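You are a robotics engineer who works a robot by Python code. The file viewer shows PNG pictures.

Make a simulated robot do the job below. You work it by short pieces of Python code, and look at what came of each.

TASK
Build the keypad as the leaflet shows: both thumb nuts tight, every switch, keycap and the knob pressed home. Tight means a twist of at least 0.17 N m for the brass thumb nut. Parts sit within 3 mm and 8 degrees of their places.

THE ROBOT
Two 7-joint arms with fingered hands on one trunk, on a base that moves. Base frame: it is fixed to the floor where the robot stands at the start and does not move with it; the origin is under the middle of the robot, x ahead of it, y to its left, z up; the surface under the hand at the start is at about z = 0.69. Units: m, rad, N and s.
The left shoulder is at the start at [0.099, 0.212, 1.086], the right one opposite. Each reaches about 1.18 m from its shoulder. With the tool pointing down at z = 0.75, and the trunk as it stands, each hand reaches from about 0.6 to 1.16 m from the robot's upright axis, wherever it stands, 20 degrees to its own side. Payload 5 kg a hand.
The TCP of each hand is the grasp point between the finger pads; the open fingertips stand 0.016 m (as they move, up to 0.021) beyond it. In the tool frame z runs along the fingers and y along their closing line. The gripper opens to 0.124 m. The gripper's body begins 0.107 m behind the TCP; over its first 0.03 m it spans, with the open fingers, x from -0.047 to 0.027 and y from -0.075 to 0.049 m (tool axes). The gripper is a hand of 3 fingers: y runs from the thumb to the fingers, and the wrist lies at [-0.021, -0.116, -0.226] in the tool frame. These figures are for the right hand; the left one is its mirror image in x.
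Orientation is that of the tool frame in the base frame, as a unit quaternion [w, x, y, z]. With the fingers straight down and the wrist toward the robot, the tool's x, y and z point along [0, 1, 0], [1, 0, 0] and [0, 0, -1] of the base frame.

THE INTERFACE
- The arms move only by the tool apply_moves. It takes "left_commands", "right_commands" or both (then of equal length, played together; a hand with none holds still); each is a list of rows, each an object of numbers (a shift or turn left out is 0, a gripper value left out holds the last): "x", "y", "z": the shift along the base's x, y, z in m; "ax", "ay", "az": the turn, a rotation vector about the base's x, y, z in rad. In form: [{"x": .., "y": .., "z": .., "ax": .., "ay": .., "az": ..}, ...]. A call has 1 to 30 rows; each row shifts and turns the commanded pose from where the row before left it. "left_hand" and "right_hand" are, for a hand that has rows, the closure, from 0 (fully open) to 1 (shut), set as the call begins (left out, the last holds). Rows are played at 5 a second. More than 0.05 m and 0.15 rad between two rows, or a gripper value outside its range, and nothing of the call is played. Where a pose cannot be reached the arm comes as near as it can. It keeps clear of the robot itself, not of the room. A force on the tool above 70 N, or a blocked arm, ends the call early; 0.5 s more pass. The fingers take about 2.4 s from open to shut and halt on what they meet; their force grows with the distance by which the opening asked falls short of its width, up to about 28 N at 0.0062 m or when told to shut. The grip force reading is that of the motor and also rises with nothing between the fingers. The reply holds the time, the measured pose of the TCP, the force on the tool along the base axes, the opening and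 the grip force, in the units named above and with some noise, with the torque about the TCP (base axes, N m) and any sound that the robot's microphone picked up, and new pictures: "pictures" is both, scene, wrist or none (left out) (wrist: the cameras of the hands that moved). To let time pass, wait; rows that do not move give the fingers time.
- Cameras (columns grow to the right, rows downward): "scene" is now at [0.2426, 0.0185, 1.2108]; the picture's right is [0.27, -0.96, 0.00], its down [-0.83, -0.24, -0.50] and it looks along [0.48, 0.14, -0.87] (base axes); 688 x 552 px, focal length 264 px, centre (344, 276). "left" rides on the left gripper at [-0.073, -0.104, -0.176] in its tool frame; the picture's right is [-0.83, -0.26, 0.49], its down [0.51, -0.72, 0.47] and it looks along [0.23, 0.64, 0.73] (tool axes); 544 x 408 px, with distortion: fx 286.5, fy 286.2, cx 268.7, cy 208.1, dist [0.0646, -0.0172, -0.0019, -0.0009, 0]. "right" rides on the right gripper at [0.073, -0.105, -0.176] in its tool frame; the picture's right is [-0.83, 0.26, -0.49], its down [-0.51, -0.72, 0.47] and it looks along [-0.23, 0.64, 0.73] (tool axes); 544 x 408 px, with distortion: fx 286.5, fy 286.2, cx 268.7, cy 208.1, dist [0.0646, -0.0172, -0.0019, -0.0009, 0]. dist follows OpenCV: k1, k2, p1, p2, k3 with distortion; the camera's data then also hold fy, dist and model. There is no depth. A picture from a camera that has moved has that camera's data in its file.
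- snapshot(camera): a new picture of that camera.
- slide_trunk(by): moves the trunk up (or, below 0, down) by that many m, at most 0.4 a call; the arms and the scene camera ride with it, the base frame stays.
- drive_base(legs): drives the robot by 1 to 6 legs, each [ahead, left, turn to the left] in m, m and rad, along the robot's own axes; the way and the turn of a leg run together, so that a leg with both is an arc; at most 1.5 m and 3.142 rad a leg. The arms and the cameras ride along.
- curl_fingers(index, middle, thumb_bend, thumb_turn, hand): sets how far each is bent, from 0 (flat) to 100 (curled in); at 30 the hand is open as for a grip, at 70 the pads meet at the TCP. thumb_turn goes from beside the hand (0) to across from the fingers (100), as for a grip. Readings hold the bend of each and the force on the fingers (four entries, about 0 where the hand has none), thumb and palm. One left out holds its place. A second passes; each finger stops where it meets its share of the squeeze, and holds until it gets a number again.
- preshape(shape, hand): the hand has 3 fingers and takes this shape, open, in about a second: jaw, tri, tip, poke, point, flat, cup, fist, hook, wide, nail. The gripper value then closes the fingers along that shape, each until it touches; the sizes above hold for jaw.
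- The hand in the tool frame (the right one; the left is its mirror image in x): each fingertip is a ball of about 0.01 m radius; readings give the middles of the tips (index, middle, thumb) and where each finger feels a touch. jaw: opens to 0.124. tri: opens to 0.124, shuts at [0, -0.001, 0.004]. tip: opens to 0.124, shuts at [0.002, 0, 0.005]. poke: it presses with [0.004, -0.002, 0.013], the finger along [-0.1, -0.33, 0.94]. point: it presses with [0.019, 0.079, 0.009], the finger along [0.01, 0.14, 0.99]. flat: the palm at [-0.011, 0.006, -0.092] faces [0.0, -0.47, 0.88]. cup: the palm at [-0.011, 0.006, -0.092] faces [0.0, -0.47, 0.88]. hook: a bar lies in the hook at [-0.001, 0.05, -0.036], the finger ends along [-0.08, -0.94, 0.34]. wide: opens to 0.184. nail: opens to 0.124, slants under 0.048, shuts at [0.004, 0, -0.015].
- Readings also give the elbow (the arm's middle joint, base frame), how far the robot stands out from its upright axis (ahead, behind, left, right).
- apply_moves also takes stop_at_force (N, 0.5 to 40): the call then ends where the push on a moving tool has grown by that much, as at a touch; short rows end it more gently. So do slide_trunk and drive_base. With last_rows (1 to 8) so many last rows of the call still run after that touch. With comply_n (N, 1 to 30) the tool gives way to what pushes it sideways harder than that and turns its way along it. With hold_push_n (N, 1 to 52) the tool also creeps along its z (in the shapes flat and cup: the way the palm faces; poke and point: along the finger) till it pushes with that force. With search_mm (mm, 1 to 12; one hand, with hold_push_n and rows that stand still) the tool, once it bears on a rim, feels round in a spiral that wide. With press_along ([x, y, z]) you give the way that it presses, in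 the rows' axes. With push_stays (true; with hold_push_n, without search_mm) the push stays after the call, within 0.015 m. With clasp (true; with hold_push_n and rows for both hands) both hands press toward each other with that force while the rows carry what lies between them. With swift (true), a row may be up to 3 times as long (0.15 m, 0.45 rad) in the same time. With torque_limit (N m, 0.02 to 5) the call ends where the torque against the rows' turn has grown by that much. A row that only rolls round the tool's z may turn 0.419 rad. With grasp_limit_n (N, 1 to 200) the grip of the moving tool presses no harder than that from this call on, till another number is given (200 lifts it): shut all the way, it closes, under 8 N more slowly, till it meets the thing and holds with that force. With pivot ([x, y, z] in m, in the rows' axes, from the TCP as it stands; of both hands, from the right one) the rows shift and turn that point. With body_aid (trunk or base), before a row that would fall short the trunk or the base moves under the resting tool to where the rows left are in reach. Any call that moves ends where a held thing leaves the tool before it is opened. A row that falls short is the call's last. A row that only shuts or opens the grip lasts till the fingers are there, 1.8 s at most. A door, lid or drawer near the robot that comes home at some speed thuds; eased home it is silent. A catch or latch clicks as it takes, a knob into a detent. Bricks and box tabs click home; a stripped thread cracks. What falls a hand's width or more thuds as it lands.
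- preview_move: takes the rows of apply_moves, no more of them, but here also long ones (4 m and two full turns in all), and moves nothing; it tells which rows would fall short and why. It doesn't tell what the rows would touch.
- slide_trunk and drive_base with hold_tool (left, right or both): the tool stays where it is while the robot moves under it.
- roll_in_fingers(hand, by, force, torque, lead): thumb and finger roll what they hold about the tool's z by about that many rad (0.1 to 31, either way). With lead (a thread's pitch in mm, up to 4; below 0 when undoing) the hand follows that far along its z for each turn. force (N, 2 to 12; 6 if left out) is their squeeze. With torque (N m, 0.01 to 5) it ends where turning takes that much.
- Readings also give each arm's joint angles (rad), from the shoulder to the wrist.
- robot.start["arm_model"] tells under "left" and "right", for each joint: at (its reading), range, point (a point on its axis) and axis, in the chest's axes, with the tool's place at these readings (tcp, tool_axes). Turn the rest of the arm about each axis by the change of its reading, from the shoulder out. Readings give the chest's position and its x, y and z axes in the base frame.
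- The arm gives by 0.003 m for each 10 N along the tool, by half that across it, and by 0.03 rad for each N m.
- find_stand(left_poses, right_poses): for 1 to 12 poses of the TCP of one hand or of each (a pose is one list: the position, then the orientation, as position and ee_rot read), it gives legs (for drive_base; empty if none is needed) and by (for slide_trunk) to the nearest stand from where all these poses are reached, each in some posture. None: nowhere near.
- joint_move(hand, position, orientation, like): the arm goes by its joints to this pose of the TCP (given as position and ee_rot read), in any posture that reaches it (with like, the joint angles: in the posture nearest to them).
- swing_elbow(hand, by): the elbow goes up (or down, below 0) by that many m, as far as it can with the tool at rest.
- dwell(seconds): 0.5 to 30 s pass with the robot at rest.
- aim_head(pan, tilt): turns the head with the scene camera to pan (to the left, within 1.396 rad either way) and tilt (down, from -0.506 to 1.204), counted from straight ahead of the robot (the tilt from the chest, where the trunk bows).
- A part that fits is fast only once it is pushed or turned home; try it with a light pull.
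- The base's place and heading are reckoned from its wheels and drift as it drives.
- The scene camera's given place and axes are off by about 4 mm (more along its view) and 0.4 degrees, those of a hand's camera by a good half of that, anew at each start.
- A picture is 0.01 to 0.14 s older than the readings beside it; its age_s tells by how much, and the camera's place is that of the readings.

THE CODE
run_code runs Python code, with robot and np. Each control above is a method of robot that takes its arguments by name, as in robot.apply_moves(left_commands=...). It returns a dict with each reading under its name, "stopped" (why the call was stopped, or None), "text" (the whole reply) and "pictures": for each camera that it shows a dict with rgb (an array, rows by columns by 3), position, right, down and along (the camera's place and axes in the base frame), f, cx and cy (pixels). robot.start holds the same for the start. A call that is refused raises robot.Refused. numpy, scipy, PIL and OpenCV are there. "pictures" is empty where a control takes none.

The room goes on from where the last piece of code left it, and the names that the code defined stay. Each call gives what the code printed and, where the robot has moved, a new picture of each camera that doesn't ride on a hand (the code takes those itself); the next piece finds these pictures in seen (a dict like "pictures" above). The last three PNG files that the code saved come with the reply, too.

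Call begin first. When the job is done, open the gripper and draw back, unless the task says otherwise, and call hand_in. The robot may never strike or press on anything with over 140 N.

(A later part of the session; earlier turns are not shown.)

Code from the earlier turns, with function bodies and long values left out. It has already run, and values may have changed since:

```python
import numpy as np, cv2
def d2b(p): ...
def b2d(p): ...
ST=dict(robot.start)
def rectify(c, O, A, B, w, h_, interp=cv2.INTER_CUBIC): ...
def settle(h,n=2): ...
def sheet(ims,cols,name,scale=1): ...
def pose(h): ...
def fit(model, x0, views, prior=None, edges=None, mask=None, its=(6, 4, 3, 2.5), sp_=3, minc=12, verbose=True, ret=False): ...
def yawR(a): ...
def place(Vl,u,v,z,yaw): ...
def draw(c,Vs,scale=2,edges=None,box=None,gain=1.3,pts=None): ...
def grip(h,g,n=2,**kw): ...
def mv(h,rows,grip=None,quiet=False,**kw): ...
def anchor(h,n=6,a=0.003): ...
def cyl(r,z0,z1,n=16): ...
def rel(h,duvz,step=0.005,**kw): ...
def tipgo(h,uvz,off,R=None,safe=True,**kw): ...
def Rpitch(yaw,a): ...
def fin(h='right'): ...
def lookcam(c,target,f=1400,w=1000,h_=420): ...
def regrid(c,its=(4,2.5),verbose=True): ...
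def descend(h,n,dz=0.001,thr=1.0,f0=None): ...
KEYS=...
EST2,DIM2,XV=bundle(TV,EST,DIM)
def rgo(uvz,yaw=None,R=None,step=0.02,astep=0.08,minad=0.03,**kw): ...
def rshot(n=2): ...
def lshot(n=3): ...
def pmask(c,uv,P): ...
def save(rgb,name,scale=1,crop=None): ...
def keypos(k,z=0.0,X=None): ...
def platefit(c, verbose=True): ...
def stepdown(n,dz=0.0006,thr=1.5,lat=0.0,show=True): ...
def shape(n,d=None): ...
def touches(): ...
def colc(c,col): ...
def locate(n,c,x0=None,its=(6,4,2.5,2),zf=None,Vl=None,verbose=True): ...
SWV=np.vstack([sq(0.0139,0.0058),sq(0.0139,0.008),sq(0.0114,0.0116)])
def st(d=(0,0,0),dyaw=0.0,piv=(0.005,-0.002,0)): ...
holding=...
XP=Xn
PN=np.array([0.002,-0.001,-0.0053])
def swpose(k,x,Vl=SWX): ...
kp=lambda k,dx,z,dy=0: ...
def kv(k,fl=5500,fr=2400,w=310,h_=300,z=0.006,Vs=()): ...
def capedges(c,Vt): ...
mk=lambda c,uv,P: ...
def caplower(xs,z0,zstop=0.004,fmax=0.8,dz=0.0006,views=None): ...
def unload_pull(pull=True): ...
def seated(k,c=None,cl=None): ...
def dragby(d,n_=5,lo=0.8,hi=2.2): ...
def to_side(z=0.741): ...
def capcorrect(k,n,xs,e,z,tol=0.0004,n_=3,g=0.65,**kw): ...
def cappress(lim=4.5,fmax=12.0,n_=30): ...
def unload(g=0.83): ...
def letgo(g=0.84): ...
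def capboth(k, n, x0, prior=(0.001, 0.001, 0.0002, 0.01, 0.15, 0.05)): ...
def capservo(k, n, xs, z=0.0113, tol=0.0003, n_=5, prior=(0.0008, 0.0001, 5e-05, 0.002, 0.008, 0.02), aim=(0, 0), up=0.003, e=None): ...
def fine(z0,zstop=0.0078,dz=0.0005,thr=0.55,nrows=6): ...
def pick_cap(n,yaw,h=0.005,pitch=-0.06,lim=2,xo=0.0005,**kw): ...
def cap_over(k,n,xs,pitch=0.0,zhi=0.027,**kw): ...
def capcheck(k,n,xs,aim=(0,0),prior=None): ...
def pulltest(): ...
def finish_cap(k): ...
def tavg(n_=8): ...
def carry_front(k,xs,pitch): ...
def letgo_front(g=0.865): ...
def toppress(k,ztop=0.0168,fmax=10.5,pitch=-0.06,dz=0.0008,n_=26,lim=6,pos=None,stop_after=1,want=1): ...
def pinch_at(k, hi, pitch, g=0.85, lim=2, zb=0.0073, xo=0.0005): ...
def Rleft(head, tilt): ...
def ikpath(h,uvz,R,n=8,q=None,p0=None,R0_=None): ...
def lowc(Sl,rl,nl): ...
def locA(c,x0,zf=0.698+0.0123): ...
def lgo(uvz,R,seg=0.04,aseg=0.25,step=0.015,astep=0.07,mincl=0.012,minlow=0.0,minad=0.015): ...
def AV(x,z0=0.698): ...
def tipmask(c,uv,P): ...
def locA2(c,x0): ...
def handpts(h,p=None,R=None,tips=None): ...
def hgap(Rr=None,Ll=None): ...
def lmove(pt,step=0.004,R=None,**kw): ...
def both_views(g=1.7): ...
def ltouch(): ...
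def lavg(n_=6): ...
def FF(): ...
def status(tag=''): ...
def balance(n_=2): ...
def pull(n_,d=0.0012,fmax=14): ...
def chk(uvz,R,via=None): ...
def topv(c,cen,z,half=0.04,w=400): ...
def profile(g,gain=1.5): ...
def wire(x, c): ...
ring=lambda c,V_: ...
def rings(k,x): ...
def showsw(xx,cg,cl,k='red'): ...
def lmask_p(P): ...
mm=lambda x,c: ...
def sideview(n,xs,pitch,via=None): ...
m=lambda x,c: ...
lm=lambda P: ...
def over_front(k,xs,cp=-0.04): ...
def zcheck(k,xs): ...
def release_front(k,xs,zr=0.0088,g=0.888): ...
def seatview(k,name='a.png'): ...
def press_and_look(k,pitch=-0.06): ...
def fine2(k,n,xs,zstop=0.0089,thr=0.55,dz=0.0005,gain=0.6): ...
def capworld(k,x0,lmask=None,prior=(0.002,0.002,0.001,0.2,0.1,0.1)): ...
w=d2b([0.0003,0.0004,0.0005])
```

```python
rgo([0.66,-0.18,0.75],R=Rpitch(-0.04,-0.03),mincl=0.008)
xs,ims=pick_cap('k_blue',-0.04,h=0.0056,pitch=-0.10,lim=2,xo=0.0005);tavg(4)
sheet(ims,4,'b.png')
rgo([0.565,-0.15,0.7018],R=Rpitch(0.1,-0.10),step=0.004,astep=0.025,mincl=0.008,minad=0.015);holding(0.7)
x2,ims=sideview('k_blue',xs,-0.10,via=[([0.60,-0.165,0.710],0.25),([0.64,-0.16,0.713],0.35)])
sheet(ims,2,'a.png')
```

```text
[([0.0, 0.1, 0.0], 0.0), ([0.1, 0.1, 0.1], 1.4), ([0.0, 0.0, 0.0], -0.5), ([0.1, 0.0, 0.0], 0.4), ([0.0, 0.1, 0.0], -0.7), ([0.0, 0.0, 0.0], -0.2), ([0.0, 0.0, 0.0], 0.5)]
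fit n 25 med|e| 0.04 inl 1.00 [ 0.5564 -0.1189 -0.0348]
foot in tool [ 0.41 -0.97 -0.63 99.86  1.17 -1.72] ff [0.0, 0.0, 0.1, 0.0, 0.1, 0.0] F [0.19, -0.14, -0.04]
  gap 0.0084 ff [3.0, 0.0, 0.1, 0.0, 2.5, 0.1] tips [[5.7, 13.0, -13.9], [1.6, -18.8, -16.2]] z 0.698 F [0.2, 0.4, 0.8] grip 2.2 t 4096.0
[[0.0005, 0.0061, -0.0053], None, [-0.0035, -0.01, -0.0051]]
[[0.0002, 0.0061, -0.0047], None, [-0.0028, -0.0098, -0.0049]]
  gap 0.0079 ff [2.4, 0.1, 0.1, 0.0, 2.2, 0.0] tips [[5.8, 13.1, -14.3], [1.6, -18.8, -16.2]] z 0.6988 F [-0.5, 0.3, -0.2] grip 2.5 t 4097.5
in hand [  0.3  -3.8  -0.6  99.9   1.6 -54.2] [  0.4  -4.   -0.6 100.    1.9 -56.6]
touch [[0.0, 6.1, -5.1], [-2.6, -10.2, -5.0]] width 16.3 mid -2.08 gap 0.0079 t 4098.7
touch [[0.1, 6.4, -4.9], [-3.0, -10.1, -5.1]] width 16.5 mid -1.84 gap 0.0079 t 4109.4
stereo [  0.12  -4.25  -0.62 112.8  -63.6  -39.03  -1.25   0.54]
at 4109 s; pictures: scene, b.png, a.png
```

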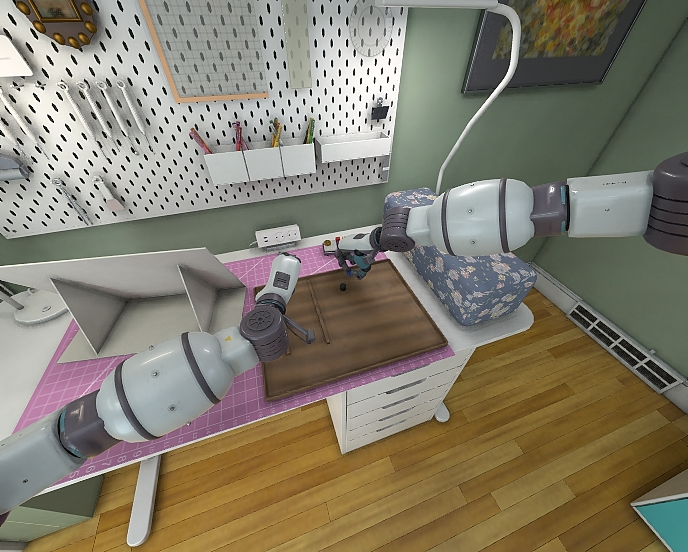

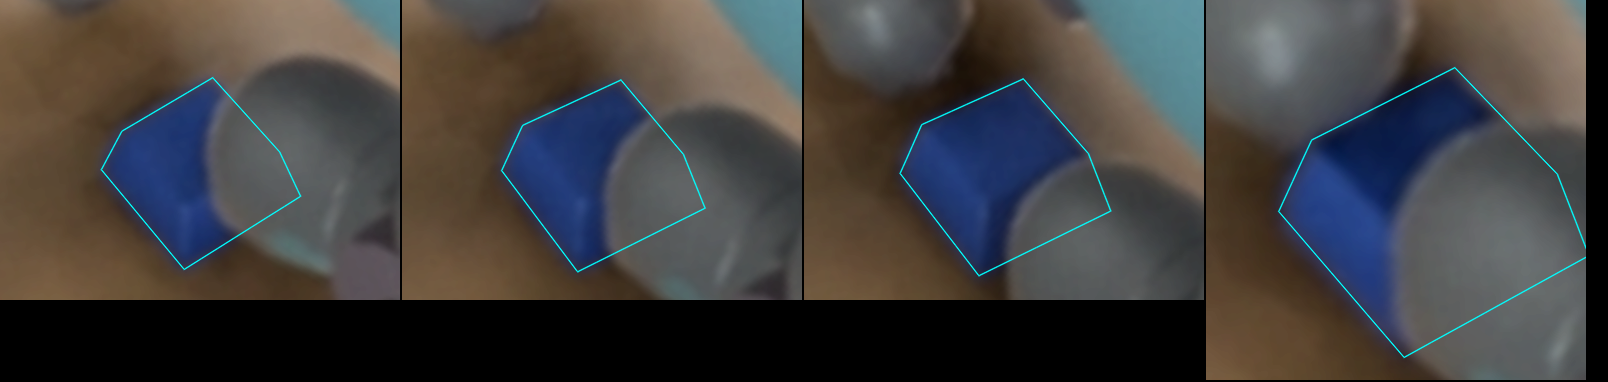

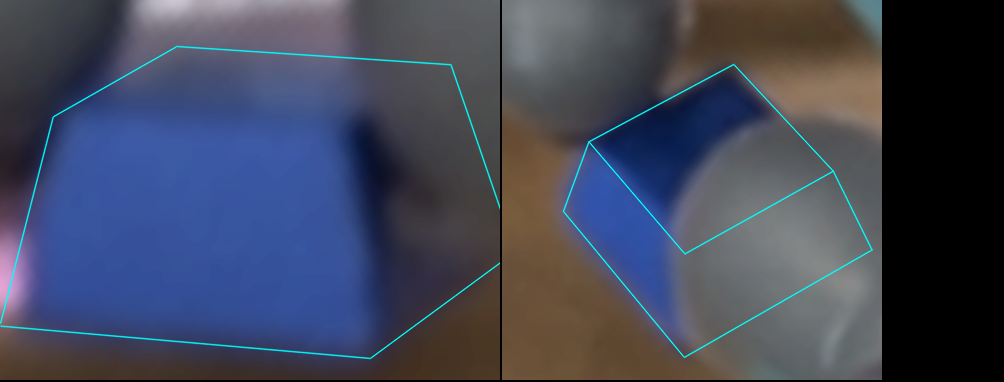

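```python
xs=np.array([0.0003,-0.0044,-0.0006,0.10,-0.01,-0.045])
over_front('blue',xs,cp=-0.01)
x,cg,X2,e,ims=capservo('blue','k_blue',xs,z=0.0115,tol=0.00035,aim=(0.0002,0))
e,F=fine2('blue','k_blue',xs,gain=0.0,zstop=0.0086)
sheet(ims+kv('blue',6500,2600,460,400,z=0.011),4,'a.png')
```

```text
touch [[-0.8, 6.0, -5.0], [-3.0, -9.8, -4.9]] width 15.8 mid -1.92 gap 0.0079 t 4118.9
  cap-aim [ 1.37  0.65 12.41] rot [ -4. -13.  -1.] plate [-0.3 -0.  -0.  -0.2] [[-0.0007, 0.0063, -0.0055], None, [-0.0025, -0.0109, -0.0047]]
  cap-aim [-0.1  -0.14 11.49] rot [  1. -11.  -1.] plate [-0.2  0.  -0.   0.1] [[-0.0015, 0.0064, -0.0045], None, [-0.0031, -0.0099, -0.0053]]
  e [ 0.11 -0.17 10.49] [0.28 0.18 0.22] [2.2 2. ]
  e [ 0.07 -0.21 10.51] [-0.18  0.22 -0.09] [2.2 2.2]
  e [0.2  0.82 9.48] [ 0.03  0.16 -0.06] [2.  2.1]
  e [0.18 0.79 9.47] [-0.08 -0.17  0.21] [2.  2.1]
  e [0.18 0.64 8.75] [ 0.07 -0.59  0.27] [2.2 2.1]
  e [0.18 0.62 8.74] [-0.01 -0.3   0.14] [2.2 2.2]
  e [0.09 0.38 8.06] [ 0.15 -0.36  1.02] [2.4 2.3]
at 4132 s; pictures: scene, a.png
```

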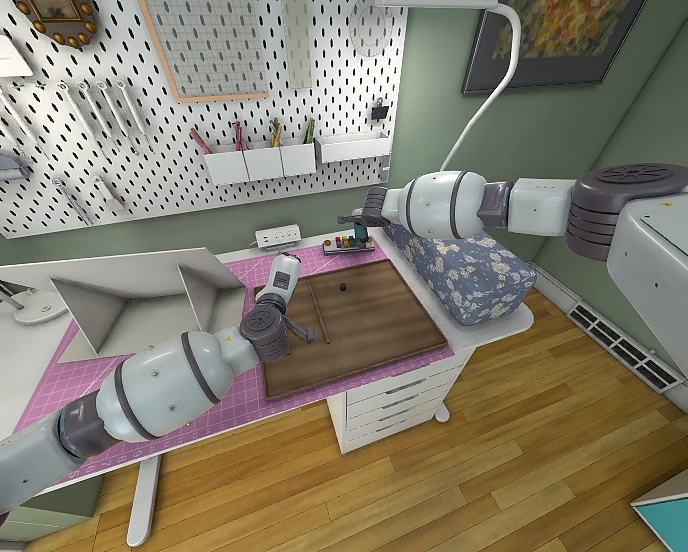

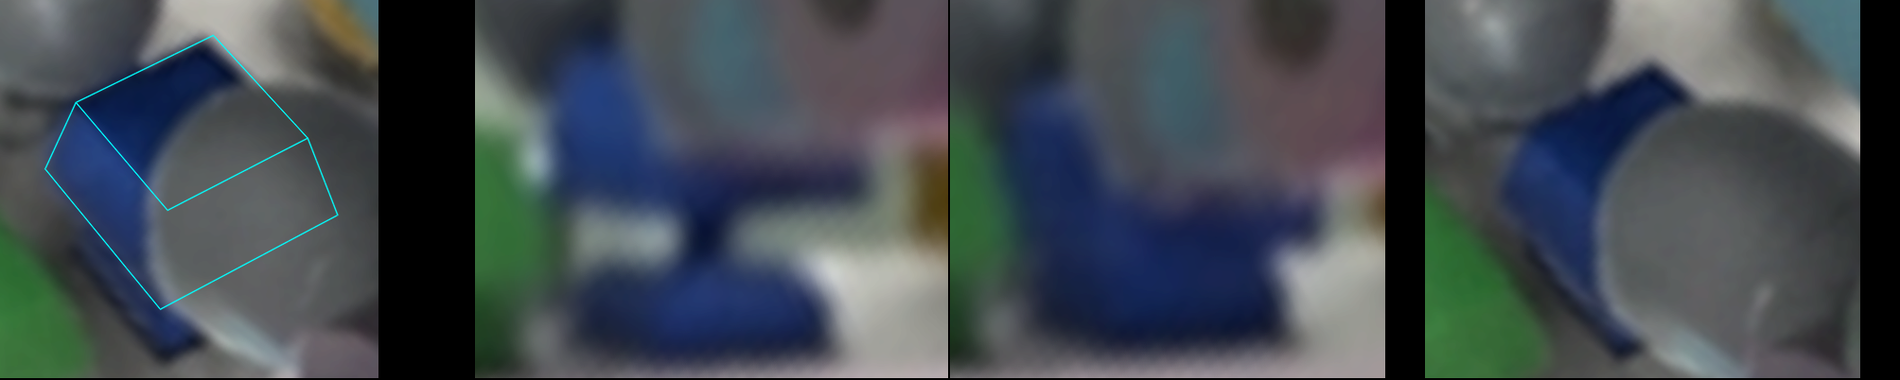

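```python
mv('right',[dict(z=0.0005),dict(z=0.0005),dict(z=0),dict(z=0)])
r=mv('right',[dict(z=0.0005)]+[dict(z=0)]*4,grip=0.88);fin();print(touches(),b2d(np.array(ST['right_mean force'])).round(1))
rel('right',[0,0,0.004],0.001);fin();rel('right',[0,0,0.008],0.003);settle('right',2)
seatview('blue')
```

```text
gap 0.0157 ff [0.1, 0.0, 0.1, 0.0, 0.1, 0.0] tips [[6.1, 17.8, -14.7], [2.8, -18.4, -16.0]] z 0.727 F [0.3, 0.2, 0.1] grip 0.0 t 4135.1
[None, None, None] [-0.   0.1 -0.3]
  gap 0.0157 ff [0.0, 0.0, 0.0, 0.1, 0.1, 0.0] tips [[6.1, 17.8, -14.7], [2.8, -18.4, -16.0]] z 0.7307 F [0.1, -0.2, 0.0] grip 0.0 t 4136.2
at 4140 s; pictures: scene, a.png
```

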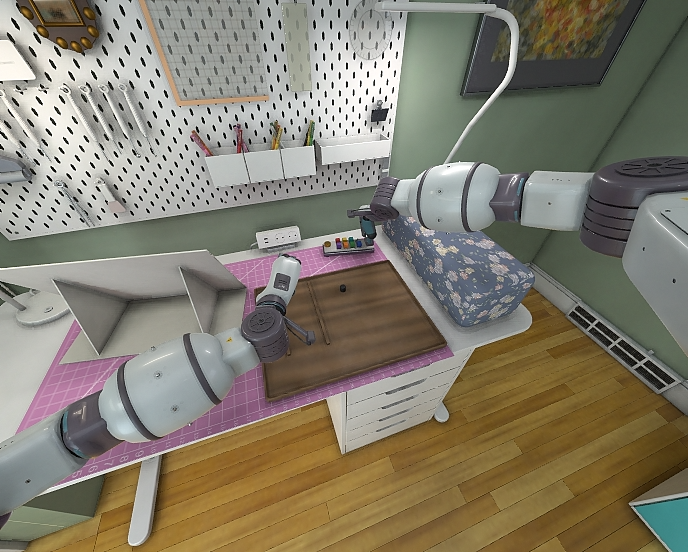

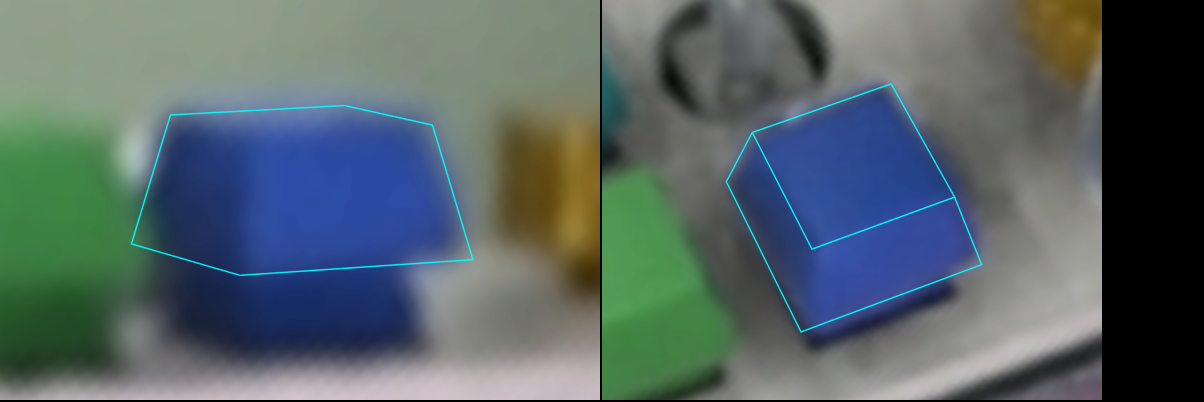

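```python
def plateview(cg,z,cen=(0,0),hx=0.03,hy=0.055,s=12000,gain=1.5):
    Rp=yawR(XP[3]);O=d2b(np.array([XP[0],XP[1],0.719+z])+Rp@np.array([cen[0]+hx,cen[1]+hy,0]));w=int(2*hy*s);h_=int(2*hx*s)
    return np.clip(rectify(cg,O,d2b(Rp@np.array([0,-2*hy,0])),d2b(Rp@np.array([-2*hx,0,0])),w,h_)*gain,0,255).astype(np.uint8)
def capyaw(k,cg,x0=None):
    Vl=shape('k_'+k);m=lambda x,c:swpose(k,np.array([x[0],x[1],0.0075,0,0,x[2]]),Vl)
    return fit(m,np.zeros(3) if x0 is None else x0,[colc(cg,k)],prior=[0.002,0.002,0.2],edges=capedges,mask=pmask,its=(2.5,2,1.5),sp_=0.8,minc=10,verbose=False)
rgo(kp('blue',-0.012,0.03,-0.040),R=Rpitch(XP[3],-0.06),step=0.005,astep=0.04,mincl=0.008,minad=0.015);settle('right',3)
cg=regrid(rshot(8),verbose=False)
for k in KEYS:
    try: print(k,(capyaw(k,cg)*1000).round(1))
    except Exception as ex: print(k,ex)
im=plateview(cg,0.0168).copy()
for k,(a,b) in KEYS.items():
    cv2.rectangle(im,(int((0.055-b-0.007)*12000),int((0.03-a-0.007)*12000)),(int((0.055-b+0.007)*12000),int((0.03-a+0.007)*12000)),(0,255,255),1)
save(im,'a.png')
```

```text
red [-0.2 -0.  16.3]
yellow [-0.2 -0.5 15.1]
teal [-0.3  0.3 90.1]
purple [ 0.2 -0.   5.6]
orange [ -0.9  -0.1 -77.7]
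green [ 0.3  0.4 30.9]
blue [ -0.5  -0.2 106.9]
at 4142 s; pictures: scene, a.png
```

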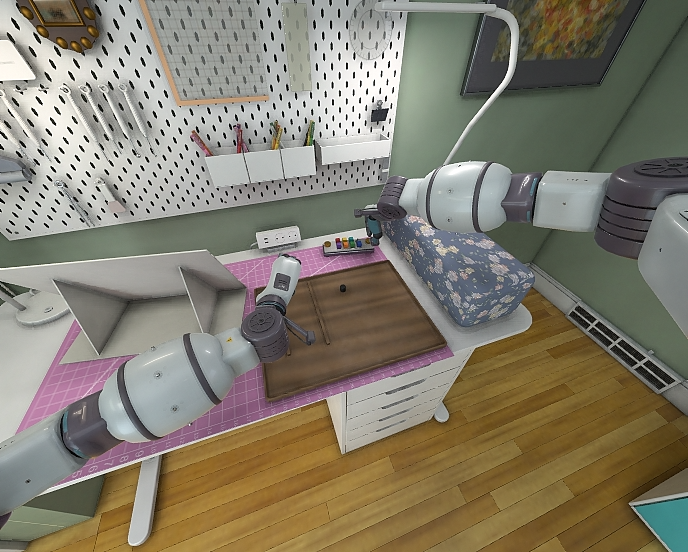

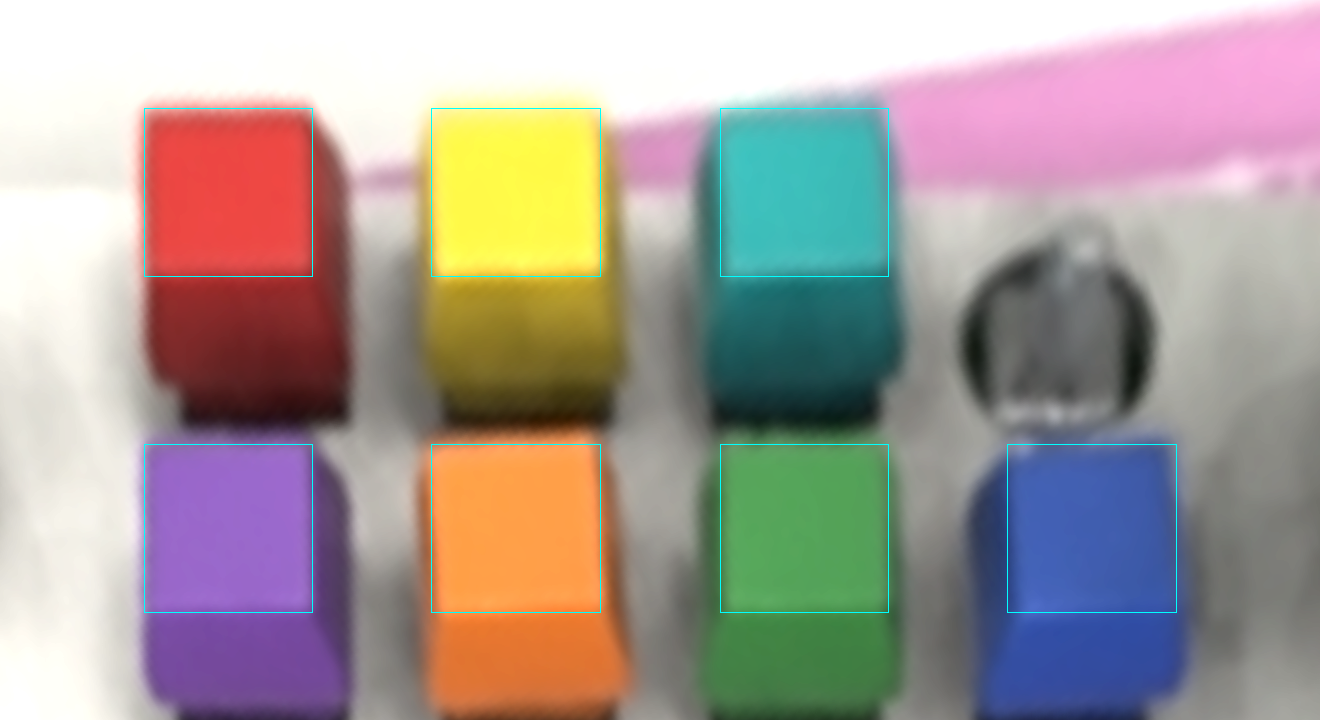

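```python
def twist(k,ang,f=0.9,pitch=-0.06):
    R=Rpitch(XP[3]-ang/2,pitch);grip('right',1.0,4,grasp_limit_n=4)
    tipgo('right',kp(k,0,0.0168+0.012),PN,R=R,step=0.006,astep=0.04,mincl=0.008)
    tipgo('right',kp(k,0,0.0168+0.005),PN,R=R,step=0.003,mincl=0.008);settle('right',3)
    c=rshot(3);cg=regrid(c,verbose=False);sh=np.clip(b2d(cg['tool'][0]-c['tool'][0]),-0.002,0.002)
    tipgo('right',kp(k,-0.001,0.0168+0.0012)-sh,PN,R=R,step=0.002,mincl=0.008);settle('right',3)
    stepdown(8,0.0006,f)
    for i in range(3):
        F=st(dyaw=ang/3,piv=(0.002,0.0012,-0.0053))
        if np.linalg.norm(F[:2])>2: break
    rel('right',[0,0,0.004],0.001);rel('right',[0,0,0.008],0.004)
def yawlook(k):
    rgo(kp(k,-0.008,0.028,-0.034),R=Rpitch(XP[3],-0.06),step=0.005,astep=0.04,mincl=0.008,minad=0.015);settle('right',3)
    cg=regrid(rshot(8),verbose=False);print(k,(capyaw(k,cg)*1000).round(1))
    im=plateview(cg,0.0168,hx=0.036).copy()
    for kk,(a,b) in KEYS.items():
        cv2.rectangle(im,(int((0.055-b-0.007)*12000),int((0.036-a-0.007)*12000)),(int((0.055-b+0.007)*12000),int((0.036-a+0.007)*12000)),(0,255,255),1)
    save(im,'a.png')
twist('blue',-0.11);yawlook('blue')
```

```text
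z 0.7312 [ 0.1  0.1 -0. ] [0. 0.]
  z 0.7306 [ 0.  -0.1  0. ] [0. 0.]
  z 0.7301 [ 0.  -0.   0.1] [0.1 0.1]
  z 0.7295 [ 0.3 -0.1  1.2] [0. 0.]
  z 0.7296 [0.1 0.2 0.4] [0. 0.]
  z 0.7296 [ 0.2 -0.2  0.3] [0.1 0. ]
  z 0.7296 [-0.  -0.3  0.9] [0. 0.]
blue [-0.6 -0.2 99.3]
at 4161 s; pictures: scene, a.png
```

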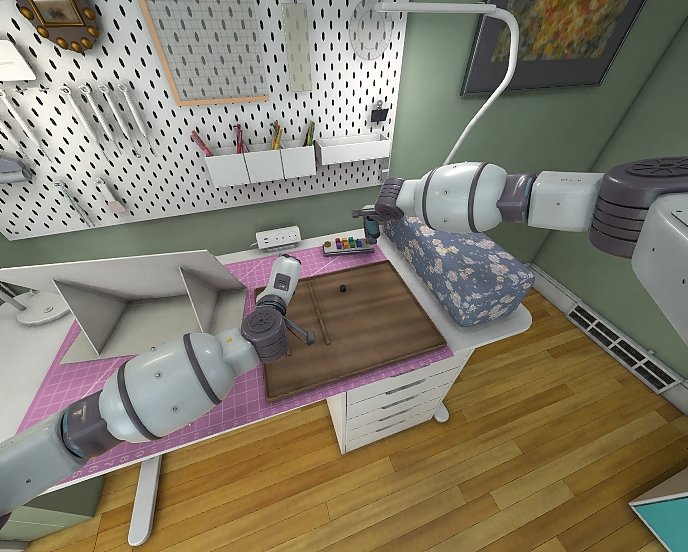

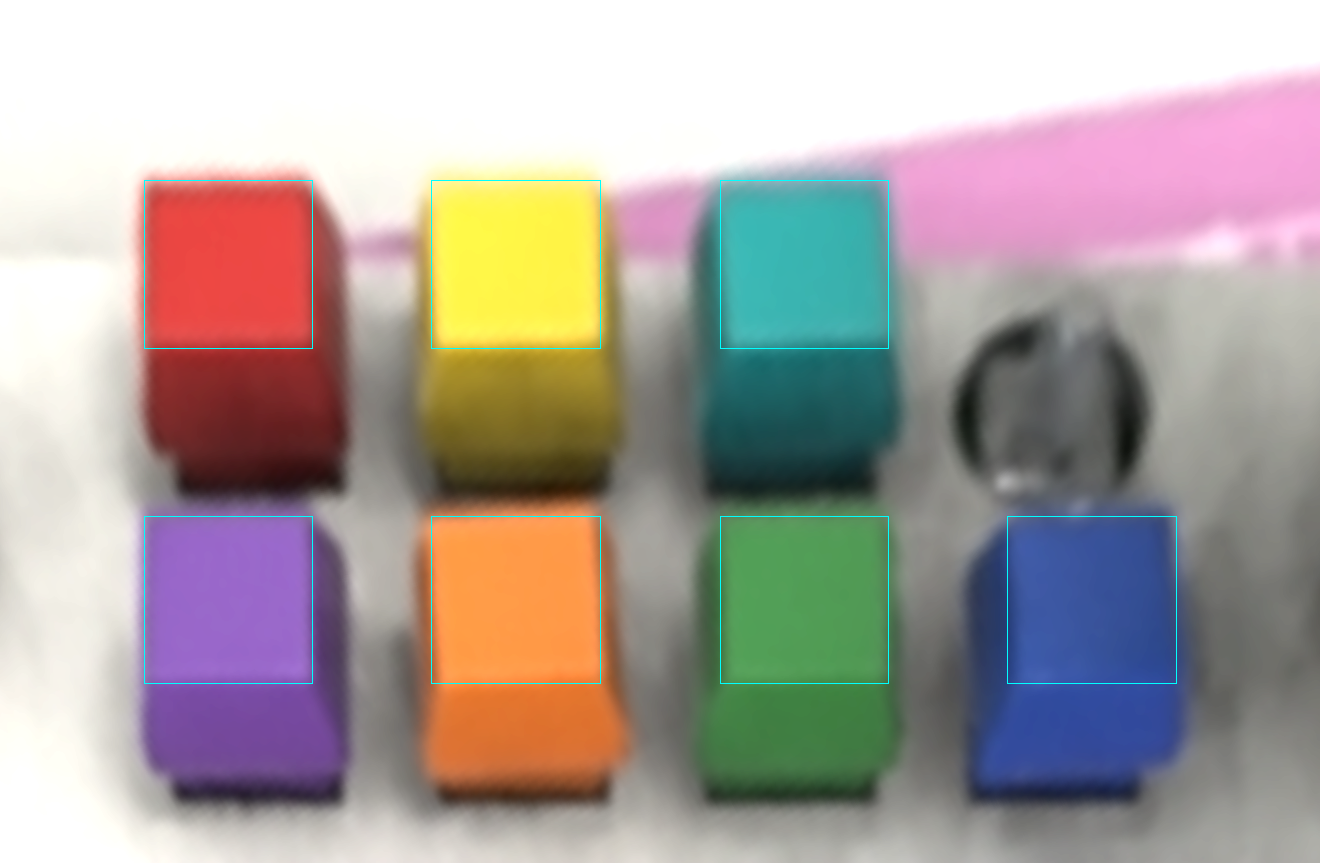

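```python
def square(k,dyaw=-0.04,hi=0.0062,pitch=-0.08,g=0.85):
    R=Rpitch(XP[3]+dyaw,pitch);o_=np.array([0.0,-0.0036,-0.0053]);zc=0.0075+hi+np.sin(pitch)*0.009
    grip('right',g,4)
    tipgo('right',kp(k,0,0.028),o_,R=R,step=0.008,astep=0.04,mincl=0.008)
    tipgo('right',kp(k,0,0.021),o_,R=R,step=0.003,mincl=0.008);settle('right',3)
    c=rshot(3);cg=regrid(c,verbose=False);sh=np.clip(b2d(cg['tool'][0]-c['tool'][0]),-0.002,0.002)
    tipgo('right',kp(k,0,0.019)-sh,o_,R=R,step=0.002,mincl=0.008)
    m_=int(np.ceil((0.019-zc)/0.0008));descend('right',m_,(0.019-zc)/m_,0.3);settle('right',3)
    cg=regrid(rshot(3),verbose=False);p,R=cg['tool'];ee=(b2d(p+R@o_)-keypos(k))@yawR(XP[3]);print('nail point vs key',(ee*1000).round(1),'wanted z',round(zc*1000,1),ST['right_mean force']);return ee
ee=square('blue');sheet(kv('blue',6500,2600,460,400,z=0.011),2,'a.png')
```

```text
[([0.1, 0.0, 0.1], -0.3), ([0.0, 0.1, 0.0], 0.1), ([0.0, 0.1, 0.0], -0.1), ([0.0, 0.0, 0.0], 0.8), ([0.1, 0.1, 0.0], -0.2), ([0.1, 0.1, 0.0], -0.1), ([0.0, 0.0, 0.0], 0.9), ([0.0, 0.1, 0.0], -0.2)]
nail point vs key [-0.2  0.4 13.1] wanted z 13.0 [0.17, 0.09, 0.08]
at 4172 s; pictures: scene, a.png
```

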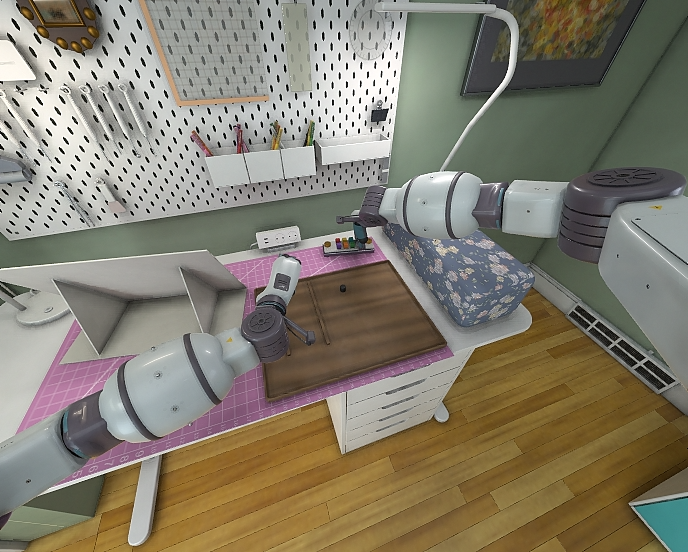

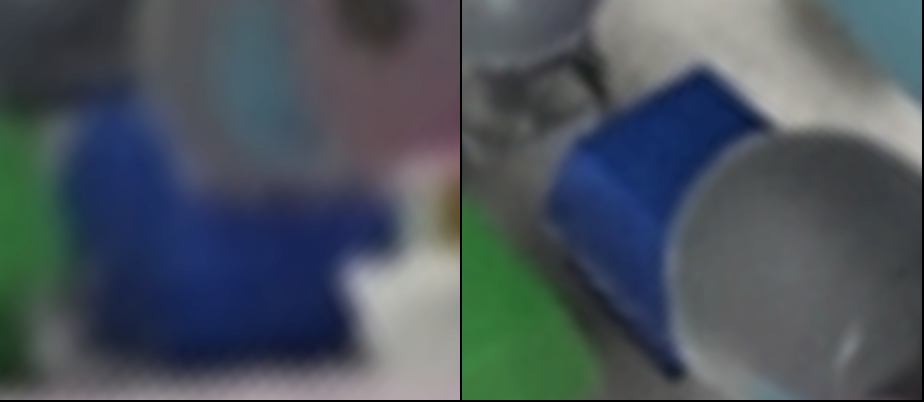

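```python
r=grip('right',1.0,10,grasp_limit_n=2);fin();print(touches(),b2d(np.array(ST['right_mean force'])).round(2))
cg=regrid(rshot(4),verbose=False);print('held yaw',(capyaw('blue',cg,np.array([0,0,0.03]))*1000).round(1));im1=draw(lookcam(cg,d2b(keypos('blue',0.011)),2600,460,400),[swpose('blue',np.array([0,0,0.0075,0,0,0]),shape('k_blue'))],1,gain=1.7,edges=lambda c,V_:capedges(cg,V_))
r=grip('right',0.85,5);fin();rel('right',[0,0,0.004],0.001);rel('right',[0,0,0.008],0.003)
save(im1,'b.png');yawlook('blue')
```

```text
gap 0.0076 ff [2.2, 0.1, 0.1, 0.0, 2.4, 0.1] tips [[6.7, 12.6, -14.1], [3.2, -17.3, -15.9]] z 0.7279 F [-0.4, -0.3, 1.7] grip 2.5 t 4174.7
[[-0.0009, 0.0061, -0.0051], None, [-0.003, -0.0092, -0.0047]] [-0.35  0.54  1.12]
held yaw [ -0.6   0.6 -34.1]
  gap 0.0187 ff [0.0, 0.0, 0.0, 0.0, 0.0, 0.0] tips [[5.0, 20.9, -15.2], [1.8, -19.5, -16.1]] z 0.7273 F [0.0, 0.3, -0.5] grip 0.0 t 4176.7
blue [-0.7 -0.1 66.8]
at 4182 s; pictures: scene, b.png, a.png
```

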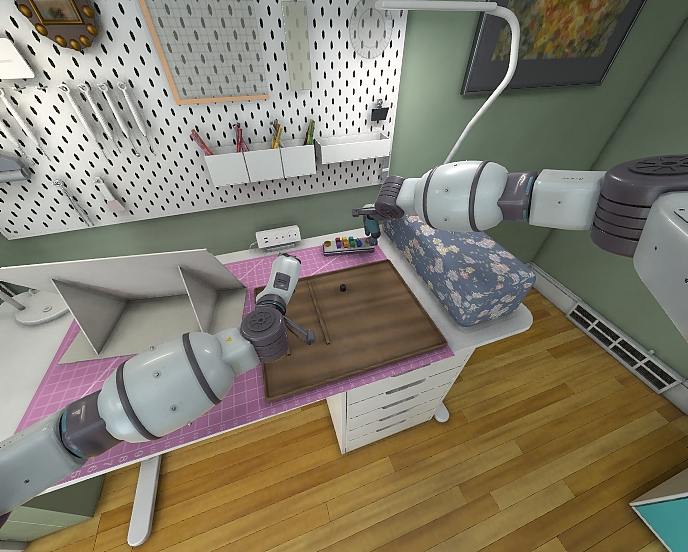

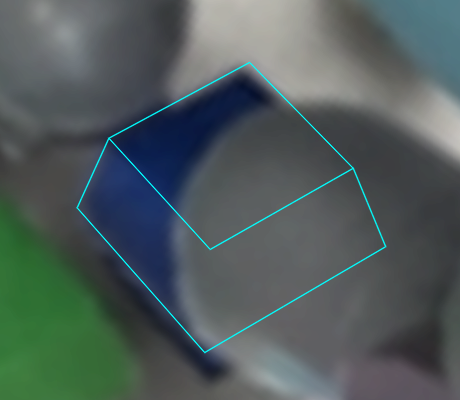

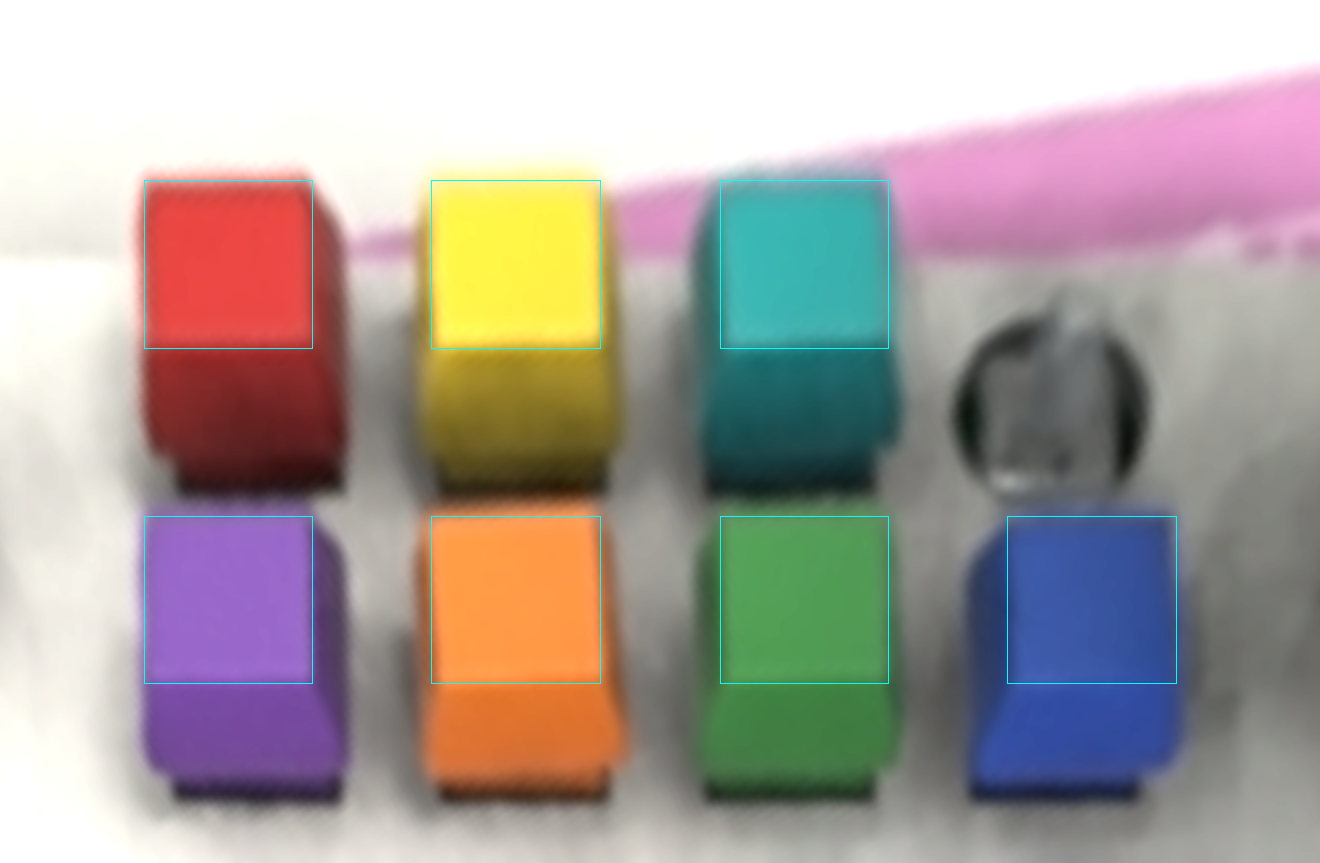

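```python
press_and_look('blue')
```

```text
dz -0.7 z 0.7320 [ 0.5 -0.  -0.1] [0.  0.1 0. ] [[5.0, 6.0, -15.0], [3.0, -8.0, -16.0]]
  dz -1.6 z 0.7292 [ 0.  -0.1  0.1] [0.  0.  0.1] [[5.0, 6.0, -15.0], [3.0, -8.0, -16.0]]
  dz -2.3 z 0.7307 [-0.   0.   0.8] [0. 0. 0.] [[7.0, 6.0, -15.0], [3.0, -8.0, -16.0]]
  dz -3.1 z 0.7306 [ 0.5 -0.2  1.2] [0. 0. 0.] [[7.0, 6.0, -15.0], [3.0, -8.0, -16.0]]
  dz -3.9 z 0.7304 [ 0.5 -0.2  3.4] [0.1 0.  0. ] [[7.0, 6.0, -15.0], [3.0, -11.0, -16.0]]
  dz -4.7 z 0.7305 [0.6 0.1 3.9] [0.  0.1 0. ] [[7.0, 6.0, -15.0], [3.0, -11.0, -16.0]]
  dz -5.5 z 0.7304 [ 0.2 -0.5  5. ] [0.  0.1 0. ] [[7.0, 6.0, -15.0], [3.0, -11.0, -16.0]]
  dz -6.3 z 0.7287 [0.4 0.5 5.8] [0. 0. 0.] [[7.0, 4.0, -16.0], [3.0, -11.0, -16.0]]
  dz -7.1 z 0.7287 [0.3 0.6 6.4] [0.  0.1 0. ] [[7.0, 4.0, -16.0], [3.0, -11.0, -16.0]]
  dz -7.9 z 0.7286 [-0.3 -0.2  8.1] [0.1 0.1 0. ] [[7.0, 4.0, -16.0], [3.0, -11.0, -16.0]]
  SOUND ['heard: snap']
  dz -8.7 z 0.7284 [-1.  -0.1  9.3] [0. 0. 0.] [[7.0, 4.0, -16.0], [3.0, -11.0, -16.0]]
  dz -9.5 z 0.7284 [ 1.  -0.6  9.4] [0.1 0.  0. ] [[7.0, 4.0, -16.0], [3.0, -11.0, -16.0]]
unloaded [ 0.4 -0.2  0.8]
blue [('heard: snap', np.float64(9.3))]
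  regrid n 191 tool shift [ 0.12  0.44 -0.26] rot [ 1.1  0.  -1.2]
fit n 19 med|e| 0.06 inl 1.00 [ 0.8199 -0.1838  0.719  -0.1825]
[ 0.8199 -0.1838  0.719  -0.1825] [ 0.8203 -0.1839  0.719  -0.1825]
at 4214 s; pictures: scene, b.png, a.png
```

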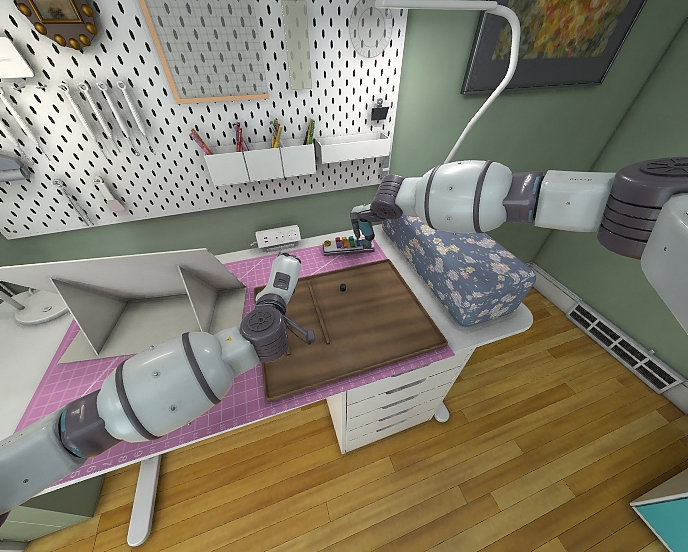

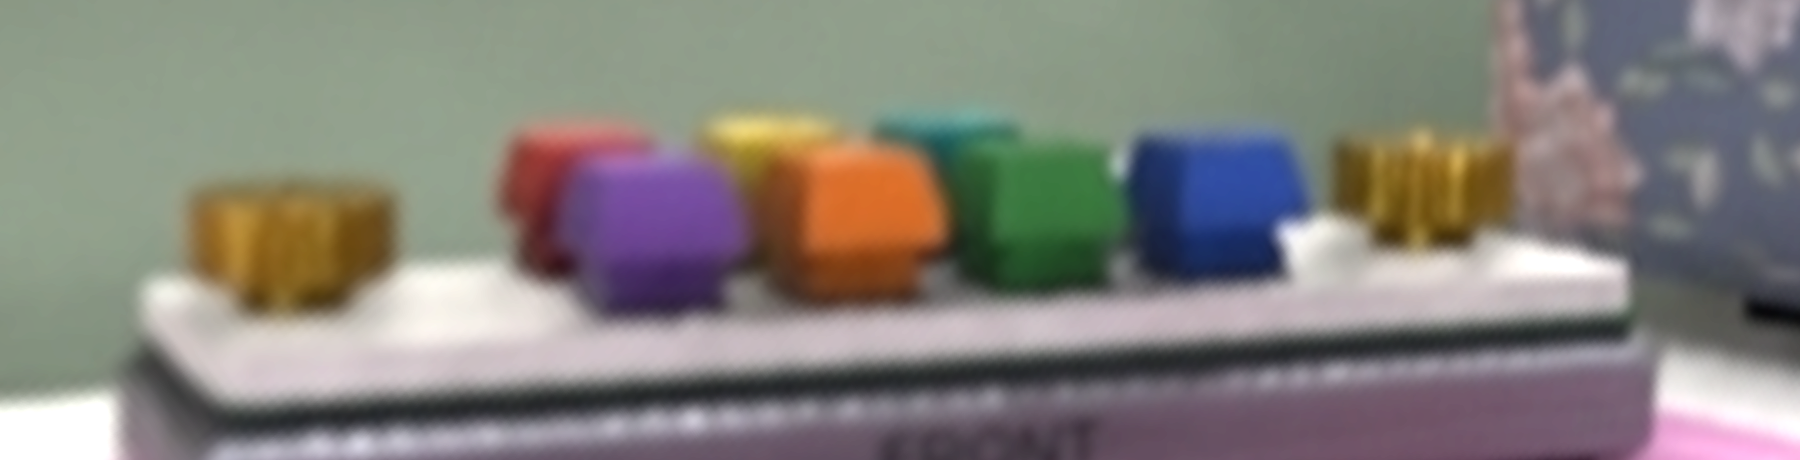

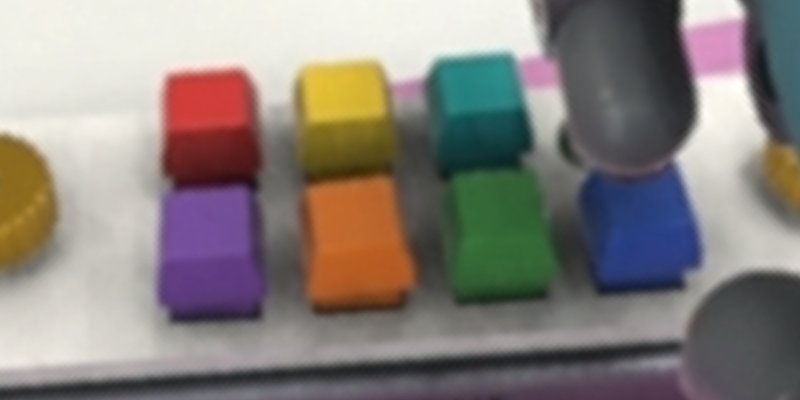

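```python
KEYS_E=(0.014,-0.036)
def encpos(z=0.0,X=None):
    X=XP if X is None else X
    return b2d(place(np.array([[*KEYS_E,z]]),*X[:4])[0])
ep=lambda dx,z,dy=0:encpos(z)+yawR(XP[3])@np.array([dx,dy,0])
SV=[];ims=[]
for (dx,dy,z,yaw,pt) in [(-0.005,-0.030,0.028,XP[3],-0.06),(0.01,-0.035,0.028,0.35,0.0),(-0.012,-0.03,0.03,XP[3]-0.3,0.15),(-0.05,-0.035,0.026,XP[3],-0.2)]:
    try:
        rgo(ep(dx,z,dy),R=Rpitch(yaw,pt),step=0.008,astep=0.06,mincl=0.008,minad=0.015);settle('right',3)
    except Exception as ex: print(str(ex)[:150]);continue
    cg=regrid(rshot(10),verbose=False);SV.append(cg);print(platefit(cg,False)-XP)
    Vs=place(cyl(0.002,-0.003,0.0115,16)+[*KEYS_E,0],*XP[:4])
    ims+=[draw(lookcam(cg,d2b(encpos(0.006)),4200,460,460),[],1,gain=1.4,pts=np.array([d2b(encpos(0.0115)),d2b(encpos(0.0))]))]
sheet(ims,4,'a.png')
```

```text
[-0.     -0.0001 -0.      0.0003]
[-0.0002 -0.0002  0.0001  0.002 ]
[ 0.0001 -0.0001  0.      0.0008]
[-0.0002 -0.0001 -0.      0.0005]
at 4227 s; pictures: scene, a.png
```

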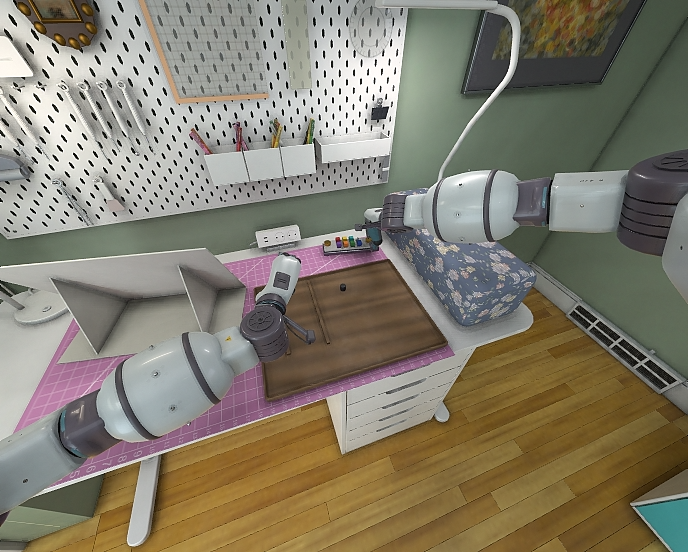

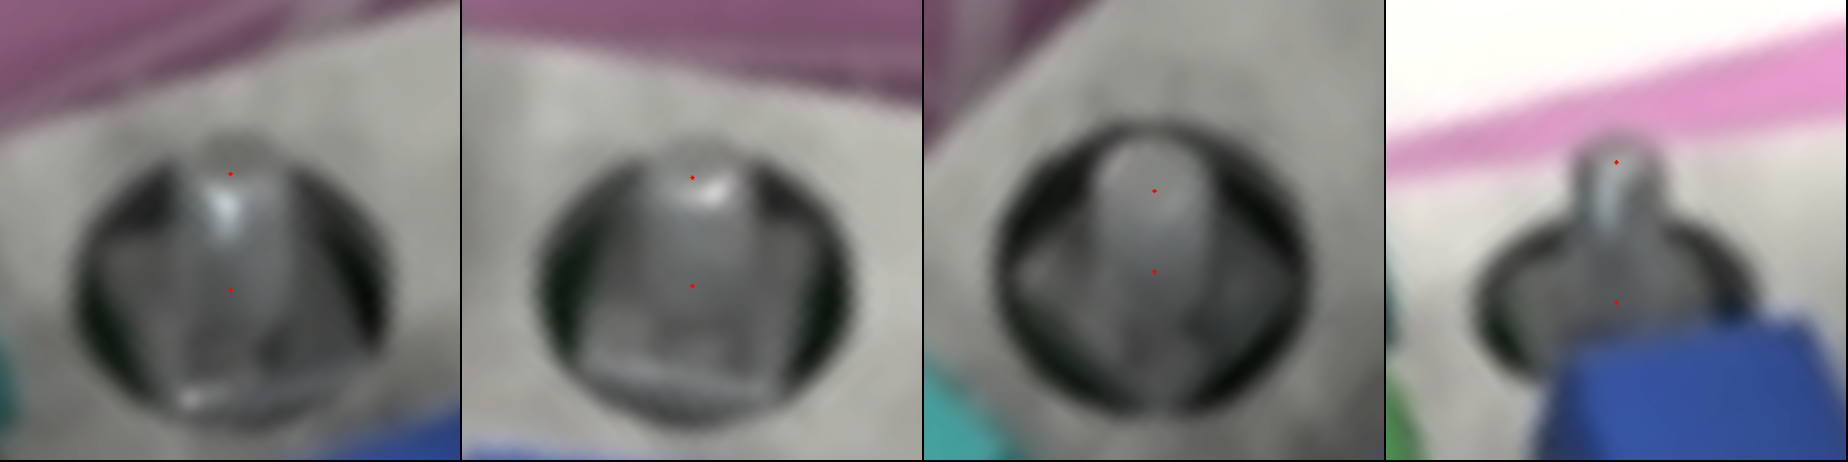

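```python
p=b2d(pose('right')[0]);rgo([p[0]-0.01,p[1],0.752],step=0.008,mincl=0.008,minad=0.015)
rgo([0.68,-0.16,0.75],R=Rpitch(0.2,-0.03),mincl=0.008,minad=0.015)
ims=[];KV=[]
for (pos,yaw,pt) in [([0.645,-0.128,0.728],0.3,0.0),([0.60,-0.14,0.728],0.3,-0.2)]:
    rgo(pos,R=Rpitch(yaw,pt),step=0.012,mincl=0.008,minad=0.015);anchor('right',4);settle('right',3)
    c=rshot(10);KV.append(c);x,im=locate('knob',c);print(x)
    ims+=[draw(lookcam(c,d2b([x[0],x[1],0.706]),3600,460,460),[place(shape('knob'),x[0],x[1],0.6975,0)],1,gain=2.6)]
cl=lshot(10);ims.append(draw(lookcam(cl,d2b([x[0],x[1],0.706]),3600,460,460),[place(shape('knob'),x[0],x[1],0.6975,0)],1,gain=2.4))
EST2['knob']=x;sheet(ims,3,'a.png')
```

```text
fit n 22 med|e| 0.08 inl 1.00 [ 0.6313 -0.1018 -0.117 ]
[ 0.6313 -0.1018 -0.117 ]
fit n 38 med|e| 0.06 inl 1.00 [ 0.6316 -0.1027 -0.117 ]
[ 0.6316 -0.1027 -0.117 ]
at 4238 s; pictures: scene, a.png
```

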